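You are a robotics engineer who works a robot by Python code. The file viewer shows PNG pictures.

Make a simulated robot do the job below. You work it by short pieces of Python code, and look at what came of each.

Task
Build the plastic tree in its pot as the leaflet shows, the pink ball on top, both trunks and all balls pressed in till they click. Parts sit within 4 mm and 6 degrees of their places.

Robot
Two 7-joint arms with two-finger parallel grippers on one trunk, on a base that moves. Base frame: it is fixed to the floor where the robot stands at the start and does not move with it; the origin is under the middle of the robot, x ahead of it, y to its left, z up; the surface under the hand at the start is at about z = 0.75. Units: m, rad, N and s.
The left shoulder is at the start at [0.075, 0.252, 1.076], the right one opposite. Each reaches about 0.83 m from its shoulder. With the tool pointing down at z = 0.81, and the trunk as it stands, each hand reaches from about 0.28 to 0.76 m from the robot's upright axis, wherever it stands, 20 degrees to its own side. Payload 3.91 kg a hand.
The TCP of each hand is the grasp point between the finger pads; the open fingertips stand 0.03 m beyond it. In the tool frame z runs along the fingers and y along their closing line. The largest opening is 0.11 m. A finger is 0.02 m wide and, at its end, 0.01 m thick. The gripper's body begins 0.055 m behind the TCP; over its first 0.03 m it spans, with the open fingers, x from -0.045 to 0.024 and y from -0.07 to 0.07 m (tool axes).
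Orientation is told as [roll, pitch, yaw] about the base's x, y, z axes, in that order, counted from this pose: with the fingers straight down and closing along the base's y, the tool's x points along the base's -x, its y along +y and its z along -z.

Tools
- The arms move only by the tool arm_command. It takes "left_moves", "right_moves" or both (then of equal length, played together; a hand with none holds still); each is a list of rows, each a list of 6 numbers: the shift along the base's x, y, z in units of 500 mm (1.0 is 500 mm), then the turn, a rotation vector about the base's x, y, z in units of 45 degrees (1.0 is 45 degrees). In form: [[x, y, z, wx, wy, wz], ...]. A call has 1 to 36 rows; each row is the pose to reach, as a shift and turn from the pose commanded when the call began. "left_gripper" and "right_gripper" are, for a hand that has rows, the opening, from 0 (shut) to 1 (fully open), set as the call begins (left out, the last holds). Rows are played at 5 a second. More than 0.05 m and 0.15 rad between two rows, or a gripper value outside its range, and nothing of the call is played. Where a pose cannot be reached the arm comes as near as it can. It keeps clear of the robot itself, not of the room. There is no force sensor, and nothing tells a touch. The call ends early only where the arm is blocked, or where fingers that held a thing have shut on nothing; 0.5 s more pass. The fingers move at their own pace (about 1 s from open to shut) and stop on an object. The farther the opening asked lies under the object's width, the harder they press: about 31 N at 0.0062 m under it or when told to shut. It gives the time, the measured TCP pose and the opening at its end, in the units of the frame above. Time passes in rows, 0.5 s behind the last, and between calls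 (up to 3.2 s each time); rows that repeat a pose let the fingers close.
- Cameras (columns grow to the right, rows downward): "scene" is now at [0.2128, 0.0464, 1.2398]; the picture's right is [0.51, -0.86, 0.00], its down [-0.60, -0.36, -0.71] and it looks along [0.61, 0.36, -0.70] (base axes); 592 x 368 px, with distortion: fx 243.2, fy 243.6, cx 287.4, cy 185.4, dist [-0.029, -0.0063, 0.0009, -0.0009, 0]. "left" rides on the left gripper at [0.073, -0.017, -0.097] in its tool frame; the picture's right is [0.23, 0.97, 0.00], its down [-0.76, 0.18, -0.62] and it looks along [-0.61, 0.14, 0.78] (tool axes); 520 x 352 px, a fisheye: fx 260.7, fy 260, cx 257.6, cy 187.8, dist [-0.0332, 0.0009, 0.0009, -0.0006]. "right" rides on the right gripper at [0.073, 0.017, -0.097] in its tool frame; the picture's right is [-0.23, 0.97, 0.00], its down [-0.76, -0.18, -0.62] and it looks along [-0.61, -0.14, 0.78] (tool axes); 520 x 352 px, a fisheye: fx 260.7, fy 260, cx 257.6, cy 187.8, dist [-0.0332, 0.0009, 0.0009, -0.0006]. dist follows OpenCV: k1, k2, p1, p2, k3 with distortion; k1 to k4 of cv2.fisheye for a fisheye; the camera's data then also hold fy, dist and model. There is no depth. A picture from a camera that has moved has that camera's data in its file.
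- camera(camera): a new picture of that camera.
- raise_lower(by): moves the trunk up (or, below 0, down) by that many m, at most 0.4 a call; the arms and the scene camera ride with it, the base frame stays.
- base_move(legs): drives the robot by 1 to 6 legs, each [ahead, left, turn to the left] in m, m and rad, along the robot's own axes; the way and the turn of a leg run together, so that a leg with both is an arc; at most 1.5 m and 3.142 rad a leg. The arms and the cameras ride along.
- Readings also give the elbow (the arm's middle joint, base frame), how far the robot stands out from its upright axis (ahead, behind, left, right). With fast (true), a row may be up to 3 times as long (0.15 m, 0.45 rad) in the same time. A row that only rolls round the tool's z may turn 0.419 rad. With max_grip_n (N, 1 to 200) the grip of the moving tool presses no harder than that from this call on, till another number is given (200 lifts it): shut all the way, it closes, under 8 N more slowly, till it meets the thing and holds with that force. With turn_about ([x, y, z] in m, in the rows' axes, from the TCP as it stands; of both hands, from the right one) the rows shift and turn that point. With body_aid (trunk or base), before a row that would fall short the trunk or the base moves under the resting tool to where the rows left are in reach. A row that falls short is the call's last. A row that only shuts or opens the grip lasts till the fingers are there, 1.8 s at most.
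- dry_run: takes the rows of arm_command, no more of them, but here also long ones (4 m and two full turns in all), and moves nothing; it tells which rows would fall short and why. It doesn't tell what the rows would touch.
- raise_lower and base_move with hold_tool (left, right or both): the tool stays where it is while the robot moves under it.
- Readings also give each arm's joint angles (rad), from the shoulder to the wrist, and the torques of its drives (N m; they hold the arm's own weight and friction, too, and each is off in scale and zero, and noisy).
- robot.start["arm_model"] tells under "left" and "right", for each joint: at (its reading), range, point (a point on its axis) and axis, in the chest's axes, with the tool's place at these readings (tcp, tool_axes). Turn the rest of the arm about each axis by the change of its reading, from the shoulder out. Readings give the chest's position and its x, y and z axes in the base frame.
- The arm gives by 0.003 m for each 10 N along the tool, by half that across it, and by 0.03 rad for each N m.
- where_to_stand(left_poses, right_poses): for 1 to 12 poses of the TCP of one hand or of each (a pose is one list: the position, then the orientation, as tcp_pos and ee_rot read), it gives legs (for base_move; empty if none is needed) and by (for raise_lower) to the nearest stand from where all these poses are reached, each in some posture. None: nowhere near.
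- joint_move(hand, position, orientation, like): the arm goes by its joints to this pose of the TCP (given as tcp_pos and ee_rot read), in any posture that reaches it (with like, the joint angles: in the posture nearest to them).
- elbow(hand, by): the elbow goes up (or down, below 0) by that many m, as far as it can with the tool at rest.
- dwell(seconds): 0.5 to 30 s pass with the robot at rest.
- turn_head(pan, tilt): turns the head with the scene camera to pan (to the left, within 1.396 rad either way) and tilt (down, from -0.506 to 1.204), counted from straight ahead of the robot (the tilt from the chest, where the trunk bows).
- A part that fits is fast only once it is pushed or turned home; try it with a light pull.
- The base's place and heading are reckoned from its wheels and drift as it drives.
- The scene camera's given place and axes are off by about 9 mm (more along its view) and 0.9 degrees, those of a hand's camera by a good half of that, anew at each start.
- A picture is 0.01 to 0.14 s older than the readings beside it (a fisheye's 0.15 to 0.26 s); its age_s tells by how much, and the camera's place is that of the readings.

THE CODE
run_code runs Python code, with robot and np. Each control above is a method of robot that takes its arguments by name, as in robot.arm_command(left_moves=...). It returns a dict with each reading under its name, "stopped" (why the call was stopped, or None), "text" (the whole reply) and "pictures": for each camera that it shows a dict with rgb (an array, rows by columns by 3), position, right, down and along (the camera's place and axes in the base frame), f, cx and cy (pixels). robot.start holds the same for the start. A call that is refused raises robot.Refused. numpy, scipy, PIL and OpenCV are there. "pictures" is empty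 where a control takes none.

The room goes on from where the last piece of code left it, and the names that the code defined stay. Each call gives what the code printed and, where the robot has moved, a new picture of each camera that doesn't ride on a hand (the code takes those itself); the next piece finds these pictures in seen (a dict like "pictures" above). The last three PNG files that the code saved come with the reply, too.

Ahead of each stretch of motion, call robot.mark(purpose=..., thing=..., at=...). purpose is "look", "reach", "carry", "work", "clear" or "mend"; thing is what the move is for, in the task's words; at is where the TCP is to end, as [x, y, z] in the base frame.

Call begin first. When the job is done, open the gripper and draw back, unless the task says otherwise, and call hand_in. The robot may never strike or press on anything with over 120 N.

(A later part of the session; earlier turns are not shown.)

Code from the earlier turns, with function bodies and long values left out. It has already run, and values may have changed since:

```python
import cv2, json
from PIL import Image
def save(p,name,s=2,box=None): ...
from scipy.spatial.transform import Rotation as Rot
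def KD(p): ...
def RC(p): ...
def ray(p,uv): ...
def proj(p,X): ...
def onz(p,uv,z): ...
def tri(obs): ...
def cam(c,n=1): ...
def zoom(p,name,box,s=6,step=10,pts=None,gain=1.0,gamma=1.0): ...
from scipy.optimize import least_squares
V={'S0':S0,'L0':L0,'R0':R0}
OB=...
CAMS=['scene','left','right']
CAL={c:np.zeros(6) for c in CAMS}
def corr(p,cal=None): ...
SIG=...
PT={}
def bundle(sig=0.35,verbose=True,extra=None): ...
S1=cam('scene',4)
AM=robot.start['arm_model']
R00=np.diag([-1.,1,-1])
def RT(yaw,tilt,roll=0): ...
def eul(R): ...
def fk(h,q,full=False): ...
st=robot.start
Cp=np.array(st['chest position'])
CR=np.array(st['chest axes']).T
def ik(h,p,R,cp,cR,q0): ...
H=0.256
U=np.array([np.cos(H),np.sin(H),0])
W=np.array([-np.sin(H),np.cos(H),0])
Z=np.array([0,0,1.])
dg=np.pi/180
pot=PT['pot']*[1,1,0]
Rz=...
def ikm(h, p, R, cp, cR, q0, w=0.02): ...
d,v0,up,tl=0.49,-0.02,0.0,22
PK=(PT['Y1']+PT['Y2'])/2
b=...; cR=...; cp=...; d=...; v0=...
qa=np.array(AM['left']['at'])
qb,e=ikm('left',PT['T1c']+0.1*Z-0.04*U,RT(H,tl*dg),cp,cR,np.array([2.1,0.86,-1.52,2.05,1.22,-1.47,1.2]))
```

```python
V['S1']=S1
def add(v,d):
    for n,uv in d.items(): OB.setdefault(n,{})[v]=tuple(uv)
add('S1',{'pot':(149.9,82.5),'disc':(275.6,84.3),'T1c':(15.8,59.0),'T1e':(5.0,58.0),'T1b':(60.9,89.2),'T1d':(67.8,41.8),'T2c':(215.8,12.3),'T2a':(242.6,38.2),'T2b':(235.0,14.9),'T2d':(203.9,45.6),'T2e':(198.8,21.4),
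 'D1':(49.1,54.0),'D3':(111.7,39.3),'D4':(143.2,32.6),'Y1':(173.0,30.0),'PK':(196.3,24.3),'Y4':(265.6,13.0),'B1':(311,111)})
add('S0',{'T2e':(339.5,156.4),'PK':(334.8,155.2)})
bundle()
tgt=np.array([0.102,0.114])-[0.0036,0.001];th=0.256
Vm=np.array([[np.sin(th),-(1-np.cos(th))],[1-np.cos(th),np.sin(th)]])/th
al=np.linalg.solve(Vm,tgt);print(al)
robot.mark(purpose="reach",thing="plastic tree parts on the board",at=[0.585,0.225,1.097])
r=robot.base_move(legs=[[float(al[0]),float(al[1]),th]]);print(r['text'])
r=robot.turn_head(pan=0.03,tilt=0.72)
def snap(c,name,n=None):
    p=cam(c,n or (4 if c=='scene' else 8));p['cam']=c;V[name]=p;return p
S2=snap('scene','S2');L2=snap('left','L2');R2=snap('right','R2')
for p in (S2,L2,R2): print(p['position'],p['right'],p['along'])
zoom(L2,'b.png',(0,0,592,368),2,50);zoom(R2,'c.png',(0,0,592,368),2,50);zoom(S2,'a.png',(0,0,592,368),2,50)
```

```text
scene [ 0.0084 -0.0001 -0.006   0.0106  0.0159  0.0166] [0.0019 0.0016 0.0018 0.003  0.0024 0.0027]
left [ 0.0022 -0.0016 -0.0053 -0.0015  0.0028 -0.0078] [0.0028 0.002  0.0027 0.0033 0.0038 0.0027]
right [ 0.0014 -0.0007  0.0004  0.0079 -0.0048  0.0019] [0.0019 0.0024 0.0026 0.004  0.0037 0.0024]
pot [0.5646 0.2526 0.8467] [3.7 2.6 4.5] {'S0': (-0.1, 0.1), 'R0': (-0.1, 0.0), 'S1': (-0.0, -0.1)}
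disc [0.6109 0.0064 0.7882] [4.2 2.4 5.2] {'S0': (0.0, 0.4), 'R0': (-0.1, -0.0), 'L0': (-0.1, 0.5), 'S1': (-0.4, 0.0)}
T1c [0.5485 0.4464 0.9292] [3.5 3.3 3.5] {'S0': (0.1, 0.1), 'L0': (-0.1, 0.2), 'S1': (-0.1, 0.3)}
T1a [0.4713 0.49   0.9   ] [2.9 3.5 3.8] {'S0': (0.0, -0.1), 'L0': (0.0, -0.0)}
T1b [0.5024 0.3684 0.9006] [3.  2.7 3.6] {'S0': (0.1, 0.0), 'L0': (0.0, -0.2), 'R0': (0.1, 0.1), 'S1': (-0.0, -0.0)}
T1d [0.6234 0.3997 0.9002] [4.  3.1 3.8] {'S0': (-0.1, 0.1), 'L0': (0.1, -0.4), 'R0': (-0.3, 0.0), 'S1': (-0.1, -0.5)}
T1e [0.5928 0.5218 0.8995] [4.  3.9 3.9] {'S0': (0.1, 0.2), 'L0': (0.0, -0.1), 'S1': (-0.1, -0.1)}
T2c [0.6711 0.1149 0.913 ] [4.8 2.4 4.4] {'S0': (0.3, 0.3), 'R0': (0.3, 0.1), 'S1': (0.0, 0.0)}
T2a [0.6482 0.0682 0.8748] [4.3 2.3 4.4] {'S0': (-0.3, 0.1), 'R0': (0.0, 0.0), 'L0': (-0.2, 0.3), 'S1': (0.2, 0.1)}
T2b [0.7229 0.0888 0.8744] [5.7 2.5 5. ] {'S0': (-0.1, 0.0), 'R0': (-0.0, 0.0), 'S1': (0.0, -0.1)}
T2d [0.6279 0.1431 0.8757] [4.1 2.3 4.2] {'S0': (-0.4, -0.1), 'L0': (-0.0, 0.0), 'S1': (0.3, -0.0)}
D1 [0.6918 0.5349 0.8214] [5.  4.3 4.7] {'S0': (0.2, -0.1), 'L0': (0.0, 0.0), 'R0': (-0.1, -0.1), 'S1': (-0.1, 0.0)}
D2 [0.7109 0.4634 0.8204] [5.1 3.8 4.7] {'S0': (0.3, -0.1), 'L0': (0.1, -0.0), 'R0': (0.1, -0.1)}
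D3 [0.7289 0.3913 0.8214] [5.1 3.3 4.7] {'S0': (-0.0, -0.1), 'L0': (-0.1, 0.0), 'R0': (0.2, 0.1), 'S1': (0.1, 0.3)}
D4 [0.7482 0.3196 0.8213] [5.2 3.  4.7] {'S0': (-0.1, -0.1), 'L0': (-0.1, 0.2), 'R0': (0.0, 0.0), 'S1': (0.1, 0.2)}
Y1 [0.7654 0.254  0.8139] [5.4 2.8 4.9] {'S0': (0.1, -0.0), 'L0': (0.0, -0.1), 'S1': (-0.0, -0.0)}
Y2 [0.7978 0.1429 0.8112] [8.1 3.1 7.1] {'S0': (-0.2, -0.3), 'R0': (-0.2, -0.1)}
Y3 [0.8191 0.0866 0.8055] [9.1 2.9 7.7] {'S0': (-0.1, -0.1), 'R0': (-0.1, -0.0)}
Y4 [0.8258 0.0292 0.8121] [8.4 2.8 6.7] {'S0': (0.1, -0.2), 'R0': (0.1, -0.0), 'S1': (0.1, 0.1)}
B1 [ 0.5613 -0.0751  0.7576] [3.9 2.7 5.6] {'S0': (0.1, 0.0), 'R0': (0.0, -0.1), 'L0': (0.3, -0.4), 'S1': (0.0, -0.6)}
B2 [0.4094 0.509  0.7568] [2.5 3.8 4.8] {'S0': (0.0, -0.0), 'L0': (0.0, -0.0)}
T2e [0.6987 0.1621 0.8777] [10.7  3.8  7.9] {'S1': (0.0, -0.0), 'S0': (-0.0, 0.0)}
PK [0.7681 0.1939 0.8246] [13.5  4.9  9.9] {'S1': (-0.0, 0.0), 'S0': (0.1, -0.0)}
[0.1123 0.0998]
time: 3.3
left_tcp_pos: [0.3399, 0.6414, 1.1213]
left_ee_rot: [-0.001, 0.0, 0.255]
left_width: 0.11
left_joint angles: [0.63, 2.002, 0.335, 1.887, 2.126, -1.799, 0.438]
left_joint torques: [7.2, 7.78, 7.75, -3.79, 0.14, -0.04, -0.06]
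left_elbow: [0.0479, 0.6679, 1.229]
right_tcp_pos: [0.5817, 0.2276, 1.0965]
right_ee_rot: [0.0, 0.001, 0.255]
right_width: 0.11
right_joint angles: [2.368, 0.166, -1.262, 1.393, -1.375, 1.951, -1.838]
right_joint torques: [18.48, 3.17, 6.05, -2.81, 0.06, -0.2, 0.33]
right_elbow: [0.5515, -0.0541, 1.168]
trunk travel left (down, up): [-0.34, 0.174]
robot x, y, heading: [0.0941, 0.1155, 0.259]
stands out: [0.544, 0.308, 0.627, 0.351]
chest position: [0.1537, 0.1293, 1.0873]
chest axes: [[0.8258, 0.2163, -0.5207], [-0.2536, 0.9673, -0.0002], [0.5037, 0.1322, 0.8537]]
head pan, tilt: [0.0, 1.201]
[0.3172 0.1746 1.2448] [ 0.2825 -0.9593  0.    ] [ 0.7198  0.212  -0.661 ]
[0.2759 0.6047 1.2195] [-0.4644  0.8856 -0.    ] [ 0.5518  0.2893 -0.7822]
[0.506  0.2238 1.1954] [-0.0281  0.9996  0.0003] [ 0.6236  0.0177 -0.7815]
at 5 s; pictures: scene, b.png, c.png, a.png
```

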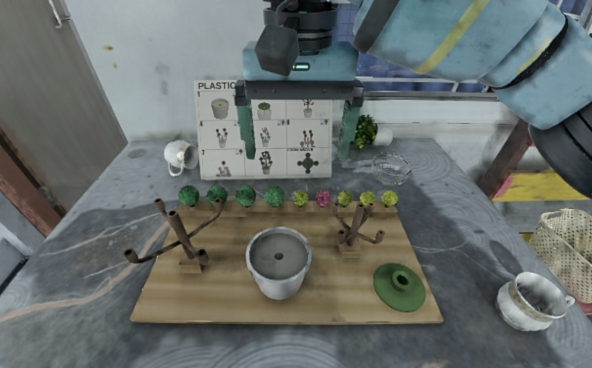

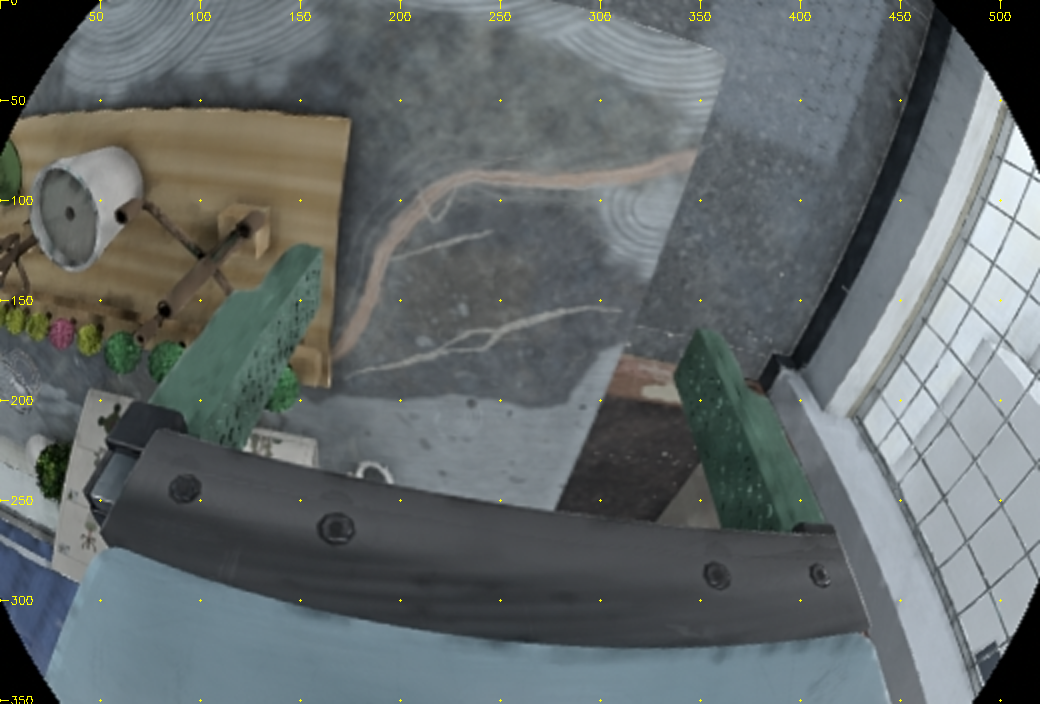

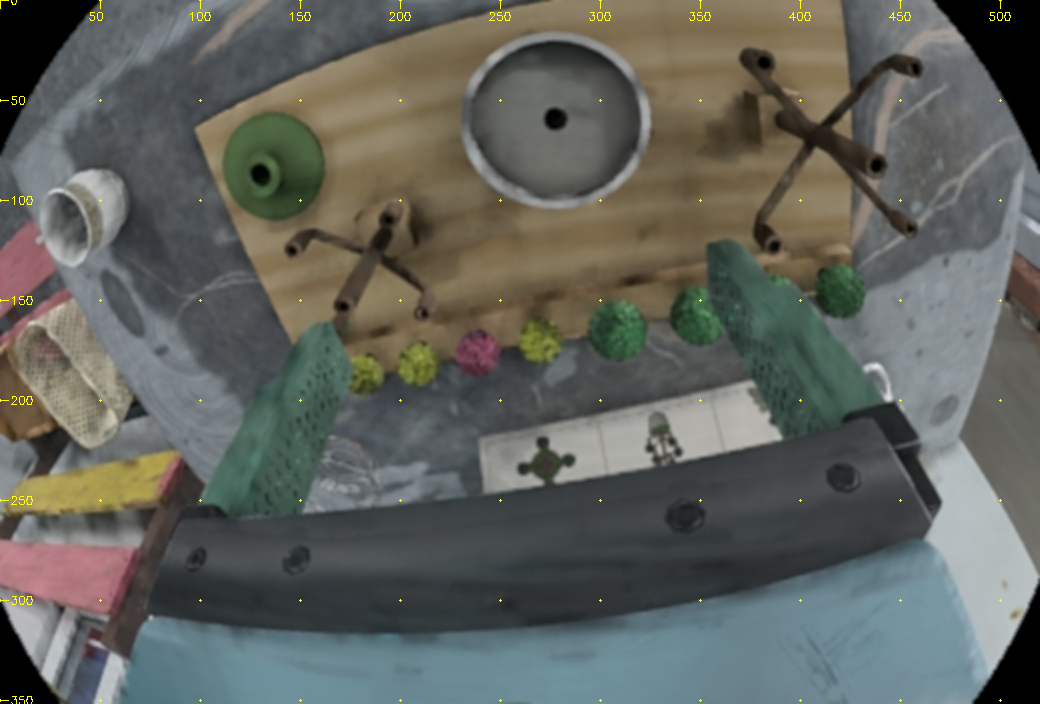

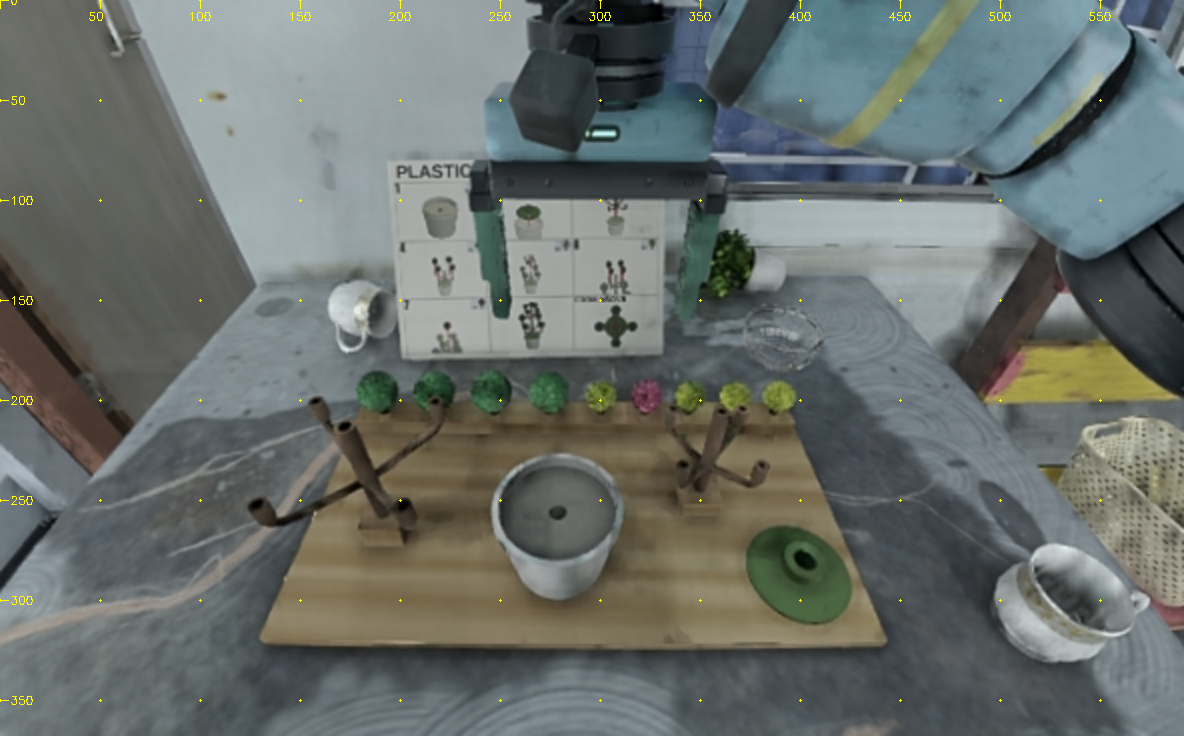

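```python
for i in range(2):
    r=robot.camera(camera='right');p=r['pictures']['right'];print(p['position'],p['right'],p['along'],r.get('right_tcp_pos'))
def dark(p,uv,rad,search=4):
    g=p['rgb'].astype(float).mean(2);gs=cv2.GaussianBlur(g,(0,0),max(rad*0.5,0.6))
    u,v=int(round(uv[0])),int(round(uv[1]))
    if not(search+1<u<g.shape[1]-search-2 and search+1<v<g.shape[0]-search-2): return None
    w=gs[v-search:v+search+1,u-search:u+search+1];j,i=np.unravel_index(w.argmin(),w.shape);c=np.array([u-search+i,v-search+j],float)
    n=int(rad*1.8+2);s=6;ax=np.arange(-n*s,n*s+1)/s
    for it in range(3):
        X,Y=np.meshgrid(c[0]+ax,c[1]+ax);w=cv2.remap(g.astype(np.float32),X.astype(np.float32),Y.astype(np.float32),cv2.INTER_CUBIC,borderMode=cv2.BORDER_REPLICATE)
        rr=np.hypot(X-c[0],Y-c[1]);lo=np.percentile(w[rr<rad*.6],20);hi=np.percentile(w[(rr>rad*1.25)&(rr<rad*1.6)],35)
        m=((w<lo+.5*(hi-lo))&(rr<rad*1.6)).astype(np.uint8);k,lab=cv2.connectedComponents(m);l=lab[n*s,n*s]
        if l==0: return None
        m=lab==l;c=np.array([X[m].mean(),Y[m].mean()])
    ev=np.linalg.eigvalsh(np.cov(X[m],Y[m]));dark.ax=2*np.sqrt(ev)
    return c
def ballfit(p,X,r,kind,off=(0,0)):
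    # fit the outline of a ball: gives the pixel of its centre and its angular radius
    q=corr(p);im=cv2.GaussianBlur(p['rgb'].astype(np.float32),(0,0),0.6);s=im.sum(2)+25
    f={'D':(im[...,1]-np.maximum(im[...,0],im[...,2]))/s,'Y':(1.0*im[...,1]-.5*im[...,0]-.5*im[...,2])/s,'P':(0.5*im[...,0]+.5*im[...,2]-im[...,1])/s}[kind].astype(np.float32)
    c=ray(q,proj(q,X)+off);a=np.arcsin(r/np.linalg.norm(X-q['position']))
    for it in range(4):
        e1=np.cross(c,[0,0,1.]);e1/=np.linalg.norm(e1);e2=np.cross(c,e1);E=[]
        ts=np.linspace(.5,1.45,60)*a
        for ph in np.linspace(0,2*np.pi,72,endpoint=False):
            dd=np.cos(ts)[:,None]*c+np.sin(ts)[:,None]*(np.cos(ph)*e1+np.sin(ph)*e2);uv=proj(q,q['position']+dd).astype(np.float32)
            w=cv2.remap(f,uv[:,:1],uv[:,1:],cv2.INTER_LINEAR).ravel();hi=np.median(w[:20]);lo=np.median(w[-15:])
            if hi-lo<.045: continue
            k=np.where(w>(hi+lo)/2)[0];k=len(k)
            if 0<k<59:E.append(dd[k])
        E=np.array(E)
        if len(E)<15: return None
        s_=least_squares(lambda x:np.arccos(E@((c+x[0]*e1+x[1]*e2)/np.linalg.norm(c+x[0]*e1+x[1]*e2)))-x[2],[0,0,a],loss='cauchy',f_scale=.002)
        c=c+s_.x[0]*e1+s_.x[1]*e2;c/=np.linalg.norm(c);a=s_.x[2]
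    ballfit.r=np.sin(a)*np.linalg.norm(X-q['position']);ballfit.E=proj(q,q['position']+E);ballfit.a=a
    return proj(q,q['position']+c)
def sheet(p,d,name,half=14,s=7,cols=6):
    T=[]
    for n,uv in d.items():
        uv=np.array(uv).reshape(-1,2);u,v=np.round(uv[0]).astype(int)
        im=np.pad(p['rgb'],((60,60),(60,60),(0,0)));t=zoom(im,None,(u+60-half,v+60-half,u+60+half,v+60+half),s,0,uv+60,gamma=.7)
        cv2.putText(t,n,(2,14),0,.5,(255,255,0),1);T.append(t)
    while len(T)%cols:T.append(T[0]*0)
    Image.fromarray(np.vstack([np.hstack(T[i:i+cols]) for i in range(0,len(T),cols)])).save(name)
HR=lambda n:{'pot':.007,'disc':.0095,'disc2':.0095,'T1c':.0055,'Ac':.0055}.get(n,.004)
BR=lambda n:{'D':.025,'Y':.019,'P':.021}[n[0]]
def auto(v,names,name,search=4,half=14,s=7):
    p=V[v];q=corr(p);out={};sh={}
    for n in names:
        if n[0] in 'DYP':
            c=ballfit(p,PT[n],BR(n),n[0])
            if c is not None: out[n]=c;sh[n]=np.vstack([c,ballfit.E]);print(n,np.round(c,1),np.round(c-proj(q,PT[n]),1),'r',round(ballfit.r,4),len(ballfit.E))
        else:
            k=q['f']/np.linalg.norm(PT[n]-q['position']);c=dark(p,proj(q,PT[n]),HR(n)*k,search)
            if c is not None: out[n]=sh[n]=c;print(n,np.round(c,1),np.round(c-proj(q,PT[n]),1),'r',dark.ax/k)
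    if name: sheet(p,sh,name,half,s)
    return out
PT['PK']=np.array([.781,.199,.816]);PT['T2e']=np.array([.702,.163,.875]);PT['Y3']=np.array([.811,.086,.812])
oS=auto('S2',['pot','disc','T1c','T1a','T1b','T1d','T1e','T2c','T2a','T2b','T2d','T2e','D1','D3','D4','Y1','PK','Y4'],'a.png')
oR=auto('R2',['pot','disc','T1c','T1a','T1b','T1d','T1e','T2c','T2a','T2d','T2e','D1','D4','Y1','PK','Y2'],'b.png',half=17,s=6)
oL=auto('L2',['pot','T1c','T1a','T1b','T1d','D4','Y1','PK'],'c.png')
```

```text
[0.506  0.2238 1.1954] [-0.0281  0.9996  0.0003] [ 0.6236  0.0177 -0.7815] None
[0.506  0.2238 1.1954] [-0.0281  0.9996  0.0003] [ 0.6236  0.0177 -0.7815] None
pot [278.4 256.1] [0.8 0.9] r [0.0065 0.0088]
disc [401.9 279.7] [-0.   0.5] r [0.0087 0.0141]
T1c [171.8 212.8] [1.1 0.8] r [0.0039 0.0062]
T1a [127.9 251.8] [1.  0.7] r [0.0031 0.0059]
T1b [201.3 252.1] [ 1.6 -0.2] r [0.0038 0.0051]
T1d [217.2 200.3] [0.4 0.3] r [0.0026 0.0039]
T1e [157.4 200.1] [0.4 0.4] r [0.0026 0.0052]
T2c [360.5 205.2] [-0.2 -0.1] r [0.0023 0.0038]
T2a [380.5 232. ] [-0.5  0.2] r [0.0024 0.0033]
T2b [370.8 203.8] [0.3 0.3] r [0.0024 0.0036]
T2d [341.1 231.8] [-0.   0.1] r [0.0029 0.0044]
T2e [336.2 203.7] [0.9 0. ] r [0.0025 0.0036]
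D1 [188.3 195.8] [0.5 1.2] r 0.0249 72
D3 [245.1 195.8] [0.2 0.8] r 0.0258 72
D4 [274.  195.9] [0.3 0.9] r 0.0259 72
Y1 [300.6 197.9] [0.6 0.7] r 0.0192 72
PK [322.7 197.4] [0.7 1. ] r 0.0204 72
Y4 [389.3 198.1] [0.4 0.5] r 0.0202 72
pot [277.3  59. ] [-0.8 -1. ] r [0.0072 0.0074]
disc [129.8  86.9] [ 0.3 -0.8] r [0.0082 0.01  ]
T1c [438.1  82. ] [-0.8 -2.7] r [0.0043 0.005 ]
T1a [457.4  33.9] [-1.2 -0.6] r [0.0026 0.0044]
T1b [381.6  30.9] [-0.9  0.1] r [0.0036 0.0042]
T1d [386.7 122.8] [-0.5 -0.7] r [0.0033 0.0041]
T1e [454.8 113.7] [-0.6 -1.9] r [0.0027 0.0034]
T2c [170.6 152.8] [0.4 0.4] r [0.0029 0.004 ]
T2a [145.4 124.9] [-0.2 -0.8] r [0.003  0.0036]
T2d [193.3 109.5] [-0.5 -0.9] r [0.0031 0.0036]
T2e [211.8 156.3] [-0.2 -1. ] r [0.0022 0.0031]
D1 [419.9 144.7] [-0.6 -1.7] r 0.0249 72
D4 [308.4 164.5] [-0.8 -1.4] r 0.0258 72
Y1 [269.6 170.2] [-1.3 -0.5] r 0.0193 72
PK [238.7 176.4] [-1.2 -1.4] r 0.0199 72
Y2 [208.5 182. ] [-1.8 -1. ] r 0.0197 72
pot [ 34.6 106.3] [-0.7 -1. ] r [0.0048 0.0074]
T1c [ 82.  155.3] [-3.  -0.3] r [0.0049 0.005 ]
T1a [121.3 114.7] [-2.2 -0.4] r [0.0033 0.0047]
T1b [ 60.1 107.9] [-0.7  0.1] r [0.0034 0.0052]
T1d [ 69.9 169. ] [-1.  -0.3] r [0.0025 0.0035]
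D4 [ 60.7 175.7] [-1.  -0.8] r 0.0251 72
Y1 [ 43.8 169.4] [-1.2 -1. ] r 0.0194 72
PK [ 30.5 166.3] [-0.6 -1.6] r 0.0211 72
at 5 s; pictures: a.png, b.png, c.png
```

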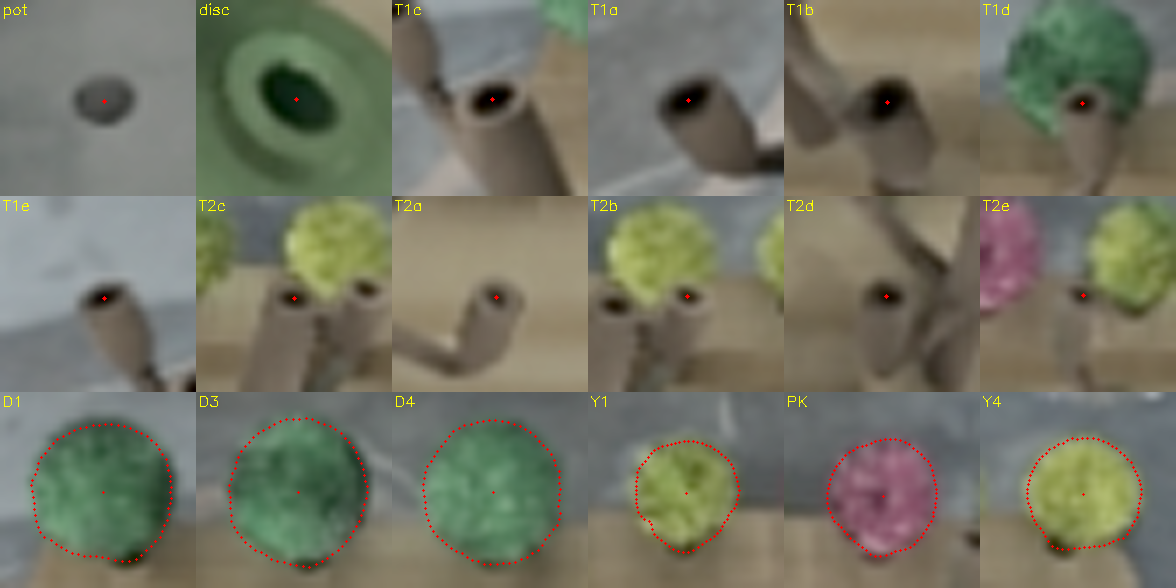

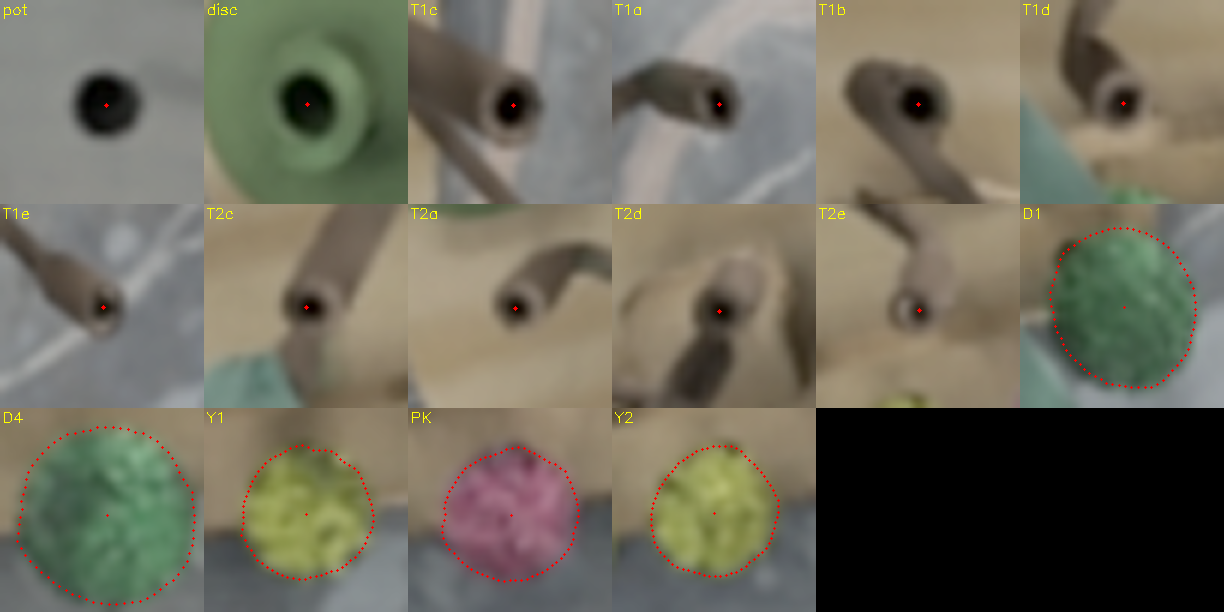

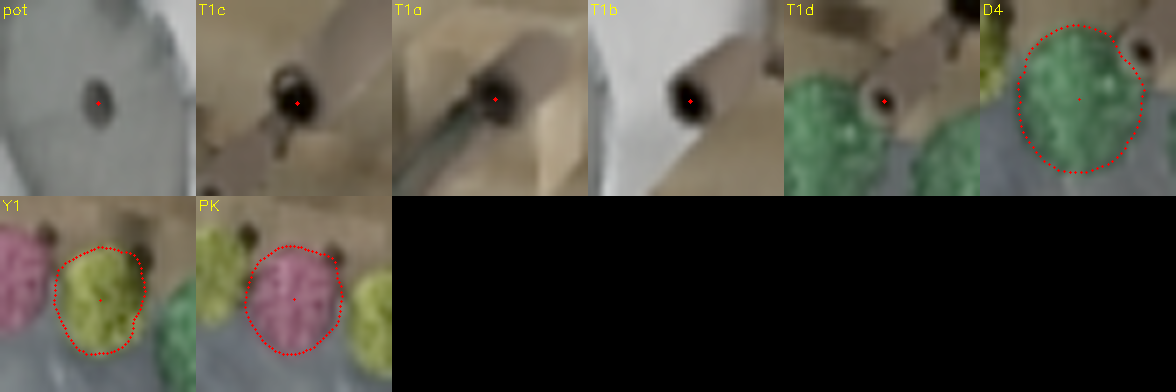

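```python
add('S2',oS);add('R2',oR);add('L2',oL)
add('L2',{'T1c':(81.6,154.3)});add('R2',{'T2e':(210.9,156.3),'T1e':(454.7,114.3)})
OLD={'S0','L0','R0','S1'};DR=np.zeros(3);VN={}
for k in V:V[k]['name']=k
def corr(p,cal=None,dr=None,vn=None):
    c=(cal or CAL)[p['cam']]; q=dict(p)
    if 'R_' not in p:
        U_,_,Wt=np.linalg.svd(RC(p));p['R_']=U_@Wt
    R=p['R_'];c=c+(VN if vn is None else vn).get(p.get('name'),0)
    pos=p['position']+R@c[:3]; R=R@cv2.Rodrigues(c[3:].copy())[0]
    if p.get('name') in OLD:
        d=DR if dr is None else dr;Rd=cv2.Rodrigues(np.array([0,0,d[2]]))[0];pos=Rd@pos+[d[0],d[1],0];R=Rd@R
    q['position']=pos;q['right'],q['down'],q['along']=R.T
    return q
def snap(c,name,n=None):
    p=cam(c,n or (4 if c=='scene' else 8));p['cam']=c;p['name']=name;V[name]=p;return p
VS=np.r_[[.0004]*3,[.001]*3]
from scipy.sparse import lil_matrix
def bundle(sig=0.4,verbose=True,show=None):
    global DR
    names=[n for n in OB if len(OB[n])>1]
    byv={v:[(i,OB[n][v]) for i,n in enumerate(names) if v in OB[n]] for v in V};vs=[v for v in V if byv[v]]
    o=21+6*len(vs)
    x=np.r_[np.concatenate([CAL[c] for c in CAMS]),DR,np.concatenate([VN.get(v,np.zeros(6)) for v in vs]),np.concatenate([tri([(corr(V[v]),uv) for v,uv in OB[n].items()])[0] for n in names])]
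    pri=np.r_[np.concatenate([SIG[c] for c in CAMS]),[.01]*3,np.tile(VS,len(vs)),[1e3]*(3*len(names))]
    for it in range(8):
        A=np.diag(1/pri**2);g=-x/pri**2
        for j,v in enumerate(vs):
            ci=CAMS.index(V[v]['cam']);ids=[i for i,_ in byv[v]];uv=np.array([u for _,u in byv[v]])
            def f(x): return proj(corr(V[v],{V[v]['cam']:x[6*ci:6*ci+6]},x[18:21],{v:x[21+6*j:27+6*j]}),x[o:].reshape(-1,3)[ids]).reshape(-1,2)
            f0=f(x);J=np.zeros((len(ids),2,len(x)))
            for k in list(range(6*ci,6*ci+6))+([18,19,20] if v in OLD else []):
                y=x.copy();y[k]+=1e-6;J[:,:,k]=(f(y)-f0)/1e-6
            J[:,:,21+6*j:27+6*j]=J[:,:,6*ci:6*ci+6]
            for k in range(3):
                y=x.copy();y[o+k::3]+=1e-6;dd=(f(y)-f0)/1e-6
                for a,i in enumerate(ids):J[a,:,o+3*i+k]=dd[a]
            dist=np.linalg.norm(x[o:].reshape(-1,3)[ids]-V[v]['position'],axis=1);sg=np.hypot(sig*.8,.0003*260/dist)
            r=uv-f0;w=1/sg/np.sqrt(np.sqrt(1+((r**2).sum(1)/sg**2)/4))
            J=(J*w[:,None,None]).reshape(-1,len(x));r=(r*w[:,None]).ravel();A+=J.T@J;g+=J.T@r
        x=x+np.linalg.solve(A,g)
    sd=np.sqrt(np.diag(np.linalg.inv(A)));DR=x[18:21]
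    for i,c in enumerate(CAMS):
        CAL[c]=x[6*i:6*i+6]
        if verbose: print(c,CAL[c],sd[6*i:6*i+6])
    for j,v in enumerate(vs):
        VN[v]=x[21+6*j:27+6*j]
        if verbose and j>=len(vs)-6: print(v,np.round(VN[v]*1e3,1))
    for i,n in enumerate(names):
        PT[n]=x[o+3*i:o+3+3*i]
        if verbose and (show is None or n in show): print(n,PT[n],np.round(sd[o+3*i:o+3+3*i]*1e3,1),' '.join('%s(%.1f,%.1f)'%(v,*(proj(corr(V[v]),PT[n])-uv)) for v,uv in list(OB[n].items())[-7:]))
bundle();print(DR)
def circ(c,r,n=48):
    a=np.linspace(0,2*np.pi,n,endpoint=False);return np.array(c)+r*np.c_[np.cos(a),np.sin(a),0*a]
def over(v,X,name,s=None,m=12,gamma=.75,step=10):
    uv=proj(corr(V[v]),X).reshape(-1,2);b=np.r_[uv.min(0)-m,uv.max(0)+m]
    s=s or max(2,int(750/max(b[2]-b[0],b[3]-b[1])))
    return zoom(V[v],name,b,s,step,uv,gamma=gamma)
def side(ims,name):
    h=max(i.shape[0] for i in ims);Image.fromarray(np.hstack([np.pad(i,((0,h-i.shape[0]),(0,4),(0,0))) for i in ims])).save(name)
dm=lambda c:np.vstack([circ(c,.0095,16),circ(c,.016,24),circ(c-.016*Z,.016,24),circ(c-.026*Z,.048)])
side([over('S2',dm(PT['disc']),None),over('R2',dm(PT['disc']),None)],'a.png')
pm=np.vstack([circ(PT['pot']+.012*Z,.06),circ(PT['pot']+.012*Z,.054),circ(PT['pot'],.053),circ(PT['pot']-.088*Z,.045)])
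side([over('S2',pm,None,6),over('R2',pm,None,5),over('L2',pm,None,6)],'b.png')
side([zoom(S2,None,(250,122,330,180),10,0,gamma=.6),zoom(np.ascontiguousarray(R2['rgb'][205:250,250:295][::-1,::-1]),None,(0,0,45,45),14,0,gamma=.6)],'c.png')
```

```text
scene [ 0.008  -0.0011 -0.0056  0.0093  0.0169  0.0158] [0.0017 0.0015 0.0016 0.0024 0.0022 0.0023]
left [ 0.0008 -0.0027 -0.002  -0.0011 -0.0003 -0.01  ] [0.0025 0.0018 0.0021 0.0028 0.0029 0.0024]
right [ 0.0011  0.0009  0.001   0.0111 -0.0043 -0.0007] [0.0016 0.0019 0.0022 0.003  0.0025 0.0023]
L0 [-0.1  0.  -0.   0.1 -0.4  0.2]
R0 [ 0.1 -0.2 -0.   0.8  0.1 -0.3]
S1 [ 0.1 -0.1 -0.1 -0.  -0.3 -0.1]
S2 [ 0.  -0.1 -0.1  0.6  0.4  0.2]
L2 [ 0.2 -0.   0.  -0.1  0.3 -0.6]
R2 [-0.1  0.2  0.  -0.3 -0.2  0.3]
pot [0.5638 0.2508 0.848 ] [2.6 1.7 3.6] S0(-0.1,0.3) R0(-0.1,-0.2) S1(0.0,-0.0) S2(-0.2,-0.3) R2(-0.0,0.0) L2(-0.2,0.2)
disc [0.6108 0.006  0.7891] [3.  2.5 4.2] S0(-0.1,0.5) R0(-0.0,-0.1) L0(0.1,0.3) S1(-0.4,0.1) S2(0.1,-0.2) R2(-0.3,0.2)
T1c [0.5462 0.4416 0.9317] [2.4 2.1 3. ] S0(0.0,0.1) L0(-1.2,0.1) S1(-0.3,0.2) S2(-0.3,0.0) R2(-0.2,0.4) L2(0.4,-0.1)
T1a [0.4714 0.4863 0.9013] [2.1 2.3 3.1] S0(0.3,-0.1) L0(0.1,0.0) S2(0.1,-0.2) R2(0.2,-0.2) L2(0.1,-0.2)
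T1b [0.5031 0.3665 0.901 ] [2.2 1.8 3.1] S0(0.3,-0.1) L0(0.3,0.1) R0(-0.1,0.6) S1(0.2,-0.2) S2(-0.7,0.4) R2(0.0,-0.2) L2(-0.2,-0.3)
T1d [0.6227 0.3975 0.9011] [2.9 2.  3.2] S0(-0.2,0.0) L0(0.3,-0.1) R0(-0.2,0.1) S1(-0.2,-0.6) S2(0.1,0.2) R2(-0.2,-0.1) L2(-0.0,-0.1)
T1e [0.5908 0.5173 0.9012] [2.8 2.6 3.3] S0(0.1,0.2) L0(0.0,0.1) S1(-0.2,-0.1) S2(0.2,0.3) R2(0.1,0.1)
T2c [0.6732 0.1148 0.9121] [3.3 2.1 3.3] S0(0.2,0.2) R0(0.3,0.6) S1(0.0,0.0) S2(0.1,0.1) R2(0.1,-0.3)
T2a [0.6481 0.0678 0.8754] [3.2 2.2 3.6] S0(-0.4,0.1) R0(0.2,-0.1) L0(-0.0,0.3) S1(0.1,0.1) S2(0.6,0.1) R2(0.1,0.1)
T2b [0.7219 0.0881 0.8755] [4.  2.3 3.8] S0(-0.1,0.1) R0(-0.0,0.0) S1(0.0,-0.1) S2(-0.0,0.1)
T2d [0.6275 0.1424 0.8767] [3.  1.9 3.5] S0(-0.4,-0.1) L0(-0.1,0.1) S1(0.2,-0.1) S2(0.3,0.2) R2(0.1,0.1)
D1 [0.6879 0.5294 0.8241] [3.7 2.9 3.9] S0(0.0,0.0) L0(-0.1,-0.2) R0(-0.0,-0.4) S1(-0.1,0.2) S2(-0.0,-0.4) R2(-0.1,0.4)
D2 [0.7083 0.4595 0.8224] [3.8 2.5 4. ] S0(0.3,-0.0) L0(0.1,0.0) R0(0.1,-0.1)
D3 [0.7264 0.3883 0.8231] [3.8 2.2 3.9] S0(-0.1,-0.0) L0(-0.0,0.0) R0(0.2,0.1) S1(0.1,0.3) S2(0.2,-0.2)
D4 [0.7452 0.317  0.8232] [3.9 2.  3.9] S0(-0.2,0.0) L0(-0.2,0.1) R0(0.1,-0.2) S1(0.0,0.3) S2(0.1,-0.2) R2(-0.0,0.3) L2(0.0,-0.0)
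Y1 [0.7628 0.2515 0.8159] [4.1 2.  4. ] S0(0.1,0.0) L0(-0.3,-0.1) S1(0.1,-0.1) S2(-0.1,-0.2) R2(0.1,-0.4) L2(0.3,0.3)
Y2 [0.7924 0.1407 0.8159] [4.4 2.2 4.3] S0(-0.0,-0.4) R0(-0.2,-0.1) R2(0.1,-0.1)
Y3 [0.8148 0.0855 0.809 ] [7.2 2.6 6.4] S0(-0.1,-0.1) R0(-0.1,-0.0)
Y4 [0.8221 0.0287 0.8149] [5.2 2.7 4.6] S0(0.0,-0.1) R0(-0.0,-0.1) S1(0.1,0.0) S2(-0.0,-0.0)
B1 [ 0.5615 -0.0755  0.7589] [3.  2.9 4.7] S0(0.1,-0.0) R0(0.0,-0.1) L0(0.4,-0.6) S1(0.1,-0.6)
B2 [0.4099 0.5045 0.76  ] [2.  2.6 4.4] S0(0.2,-0.3) L0(0.1,-0.3)
T2e [0.6999 0.1614 0.8775] [3.6 2.  3.6] S1(0.1,-0.1) S0(0.1,-0.1) S2(-0.4,0.3) R2(-0.1,0.0)
PK [0.7776 0.1965 0.8174] [4.2 2.1 4.1] S1(0.1,0.4) S0(-0.2,-0.1) S2(-0.0,-0.1) R2(-0.2,-0.0) L2(-0.2,0.4)
[ 0.0008 -0.0003 -0.0002]
at 5 s; pictures: a.png, b.png, c.png
```

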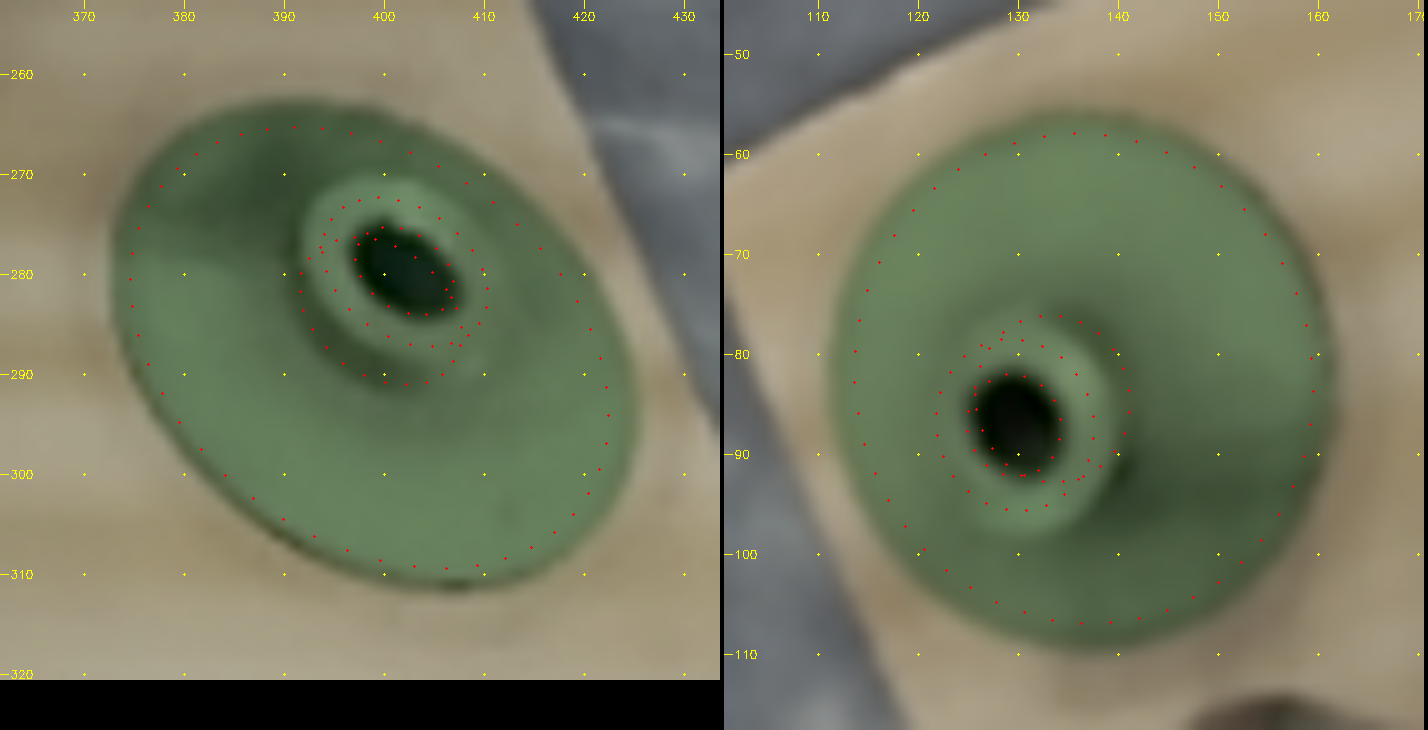

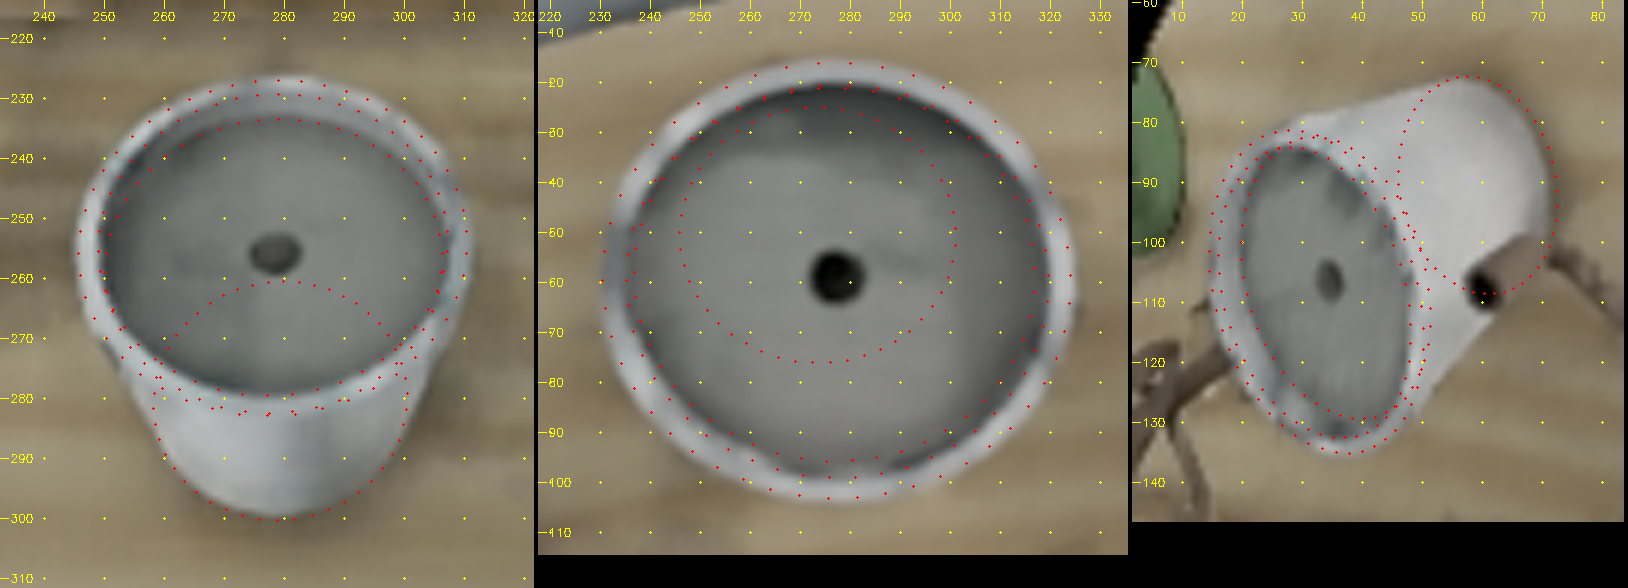

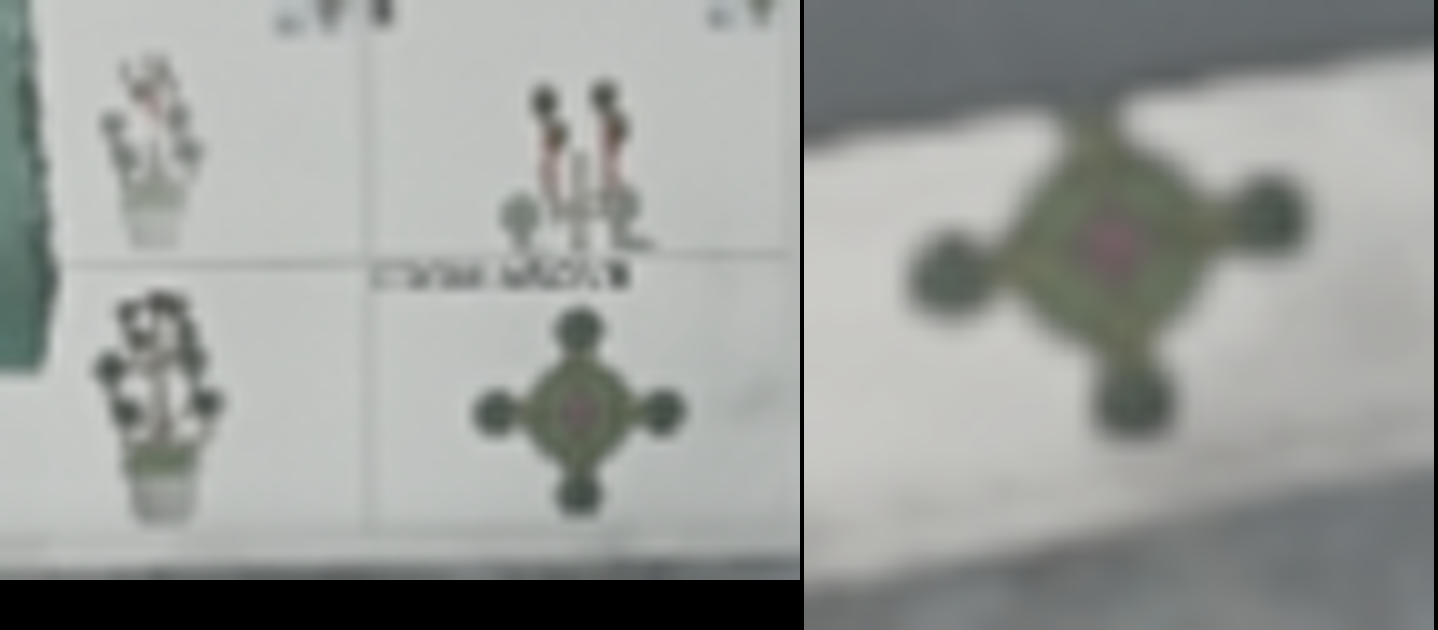

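```python
from scipy.interpolate import CubicSpline, PchipInterpolator
from scipy.spatial.transform import Slerp
CMD={'left':[np.array([0.3399,0.6414,1.1213]),RT(0.256,0)],'right':[np.array([0.5817,0.2276,1.0965]),RT(0.256,0)]}
LOG=[]
def path(h,wps,R1=None,v=0.035,n=None,rs=(0,1),blend=0.03):
    p0,R0_=CMD[h];R1=R0_ if R1 is None else R1
    Pn=np.vstack([p0,np.array(wps,float).reshape(-1,3)]);L=np.r_[0,np.cumsum(np.maximum(np.linalg.norm(np.diff(Pn,axis=0),axis=1),1e-7))]
    # polyline with rounded corners
    D=[Pn[0]]
    for i in range(1,len(Pn)-1):
        a=Pn[i-1]-Pn[i];b=Pn[i+1]-Pn[i];la=np.linalg.norm(a);lb=np.linalg.norm(b)
        A=Pn[i]+a*min(.5,blend/la);B=Pn[i]+b*min(.5,blend/lb)
        for t in np.linspace(0,1,12):D.append((1-t)**2*A+2*t*(1-t)*Pn[i]+t*t*B)
    D=np.vstack(D+[Pn[-1]]);L=np.r_[0,np.cumsum(np.maximum(np.linalg.norm(np.diff(D,axis=0),axis=1),1e-9))]
    rv=Rot.from_matrix(R1@R0_.T).as_rotvec()
    n=n or int(max(1,np.ceil(max(L[-1]/v,np.linalg.norm(rv)/(rs[1]-rs[0])/0.105))))
    t=np.linspace(0,1,401);w=np.minimum(1,np.minimum(t,1-t)/.25+.05);S=np.r_[0,np.cumsum(w[1:]+w[:-1])];S/=S[-1]
    s=np.interp(np.arange(1,n+1)/n,t,S)
    X=np.stack([np.interp(s*L[-1],L,D[:,k]) for k in range(3)],1);f=np.clip((s-rs[0])/(rs[1]-rs[0]),0,1)
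    return np.c_[(X-p0)/.5,f[:,None]*rv/(np.pi/4)]
def play(left=None,right=None,lg=None,rg=None,quiet=False,**kw):
    global LAST
    rows={h:np.array(r) for h,r in (('left',left),('right',right)) if r is not None};n=max(len(r) for r in rows.values())
    for h in rows:
        rows[h]=np.vstack([rows[h]]+[rows[h][-1:]]*(n-len(rows[h])));kw[h+'_moves']=rows[h].tolist()
    if lg is not None: kw['left_gripper']=float(lg/.11)
    if rg is not None: kw['right_gripper']=float(rg/.11)
    r=robot.arm_command(**kw);LAST=r
    if r['stopped']: print('STOPPED',r['text'])
    for h in rows:
        CMD[h]=[CMD[h][0]+rows[h][-1,:3]*.5,Rot.from_rotvec(rows[h][-1,3:]*np.pi/4).as_matrix()@CMD[h][1]]
        e=np.array(r[h+'_tcp_pos'])-CMD[h][0];er=Rot.from_matrix(Rot.from_euler('xyz',r[h+'_ee_rot']).as_matrix()@R00@CMD[h][1].T).as_rotvec()
        LOG.append((h,CMD[h][0].copy(),CMD[h][1].copy(),{k:v for k,v in r.items() if k!='pictures'}))
        if not quiet: print(r['time'],h,'cmd',CMD[h][0],'err mm',np.round(e*1e3,1),'mrad',np.round(er*1e3),'w',r[h+'_width'],'q',r[h+'_joint angles'],'tau',r[h+'_joint torques'],'chest',r['chest position'])
    if r['stopped']: raise RuntimeError('stopped')
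    return r
def dry(h,rows):
    t=robot.dry_run(**{h+'_moves':np.array(rows).tolist()})['text'];print(t);return t
RD=RT(H+28*dg,0)
p1=PT['disc']+[0,0,0.085]
rows=path('right',[p1+[-0.005,0.01,0.09],p1],RD,rs=(0,.8),blend=.06)
dry('right',rows)
robot.mark(purpose="reach",thing="moss disc",at=(PT['disc']+[0,0,0.02]).tolist())
r=play(right=rows,rg=0.058);print(r['text'],r['pictures'].keys())
R3=snap('right','R3');S3=snap('scene','S3')
def camoff(p,h): return CMD[h][1].T@(p['position']-CMD[h][0]), (CMD[h][1].T@RC(p)).T
print(camoff(R3,'right'),S3['position'],S3['along'])
zoom(R3,'a.png',(0,0,592,368),3,50,proj(corr(R3),np.array(list(PT.values()))));zoom(S3,'b.png',(190,75,340,185),9,0,gamma=.7)
```

```text
every row is in reach
7.0 right cmd [0.6108 0.006  0.8741] err mm [-0.5 -1.4  1.6] mrad [-0. -4.  1.] w 0.0579 q [2.082, 0.908, -1.571, 2.009, -1.602, 1.555, -2.529] tau [15.95, 1.95, 7.82, -0.92, 0.09, -0.16, 0.34] chest [0.1513, 0.1292, 1.0892]
time: 7.0
left_tcp_pos: [0.3397, 0.6413, 1.1213]
left_ee_rot: [-0.001, 0.0, 0.255]
left_width: 0.11
left_joint angles: [0.628, 2.0, 0.332, 1.89, 2.122, -1.798, 0.44]
left_joint torques: [7.78, 8.21, 7.89, -3.76, 0.07, -0.02, -0.02]
left_elbow: [0.0452, 0.6674, 1.2275]
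right_tcp_pos: [0.6103, 0.0046, 0.8757]
right_ee_rot: [-0.003, -0.003, 0.746]
right_width: 0.0579
right_joint angles: [2.082, 0.908, -1.571, 2.009, -1.602, 1.555, -2.529]
right_joint torques: [15.95, 1.95, 7.82, -0.92, 0.09, -0.16, 0.34]
right_elbow: [0.5172, -0.2907, 1.0704]
right joints allow a turn about the tool's z of: [5.411, -0.349]
trunk travel left (down, up): [-0.34, 0.174]
robot x, y, heading: [0.0943, 0.1157, 0.259]
stands out: [0.518, 0.308, 0.628, 0.56]
chest position: [0.1513, 0.1292, 1.0892]
chest axes: [[0.8269, 0.2169, -0.5189], [-0.2537, 0.9673, 0.0], [0.5019, 0.1316, 0.8548]]
head pan, tilt: [0.03, 0.723] dict_keys([])
(array([ 0.076 ,  0.0165, -0.0989]), array([[-0.226 ,  0.9741,  0.0003],
       [-0.7607, -0.1764, -0.6247],
       [-0.6084, -0.1414,  0.7809]])) [0.3168 0.1745 1.2466] [ 0.7198  0.212  -0.661 ]
at 7 s; pictures: scene, a.png, b.png
```

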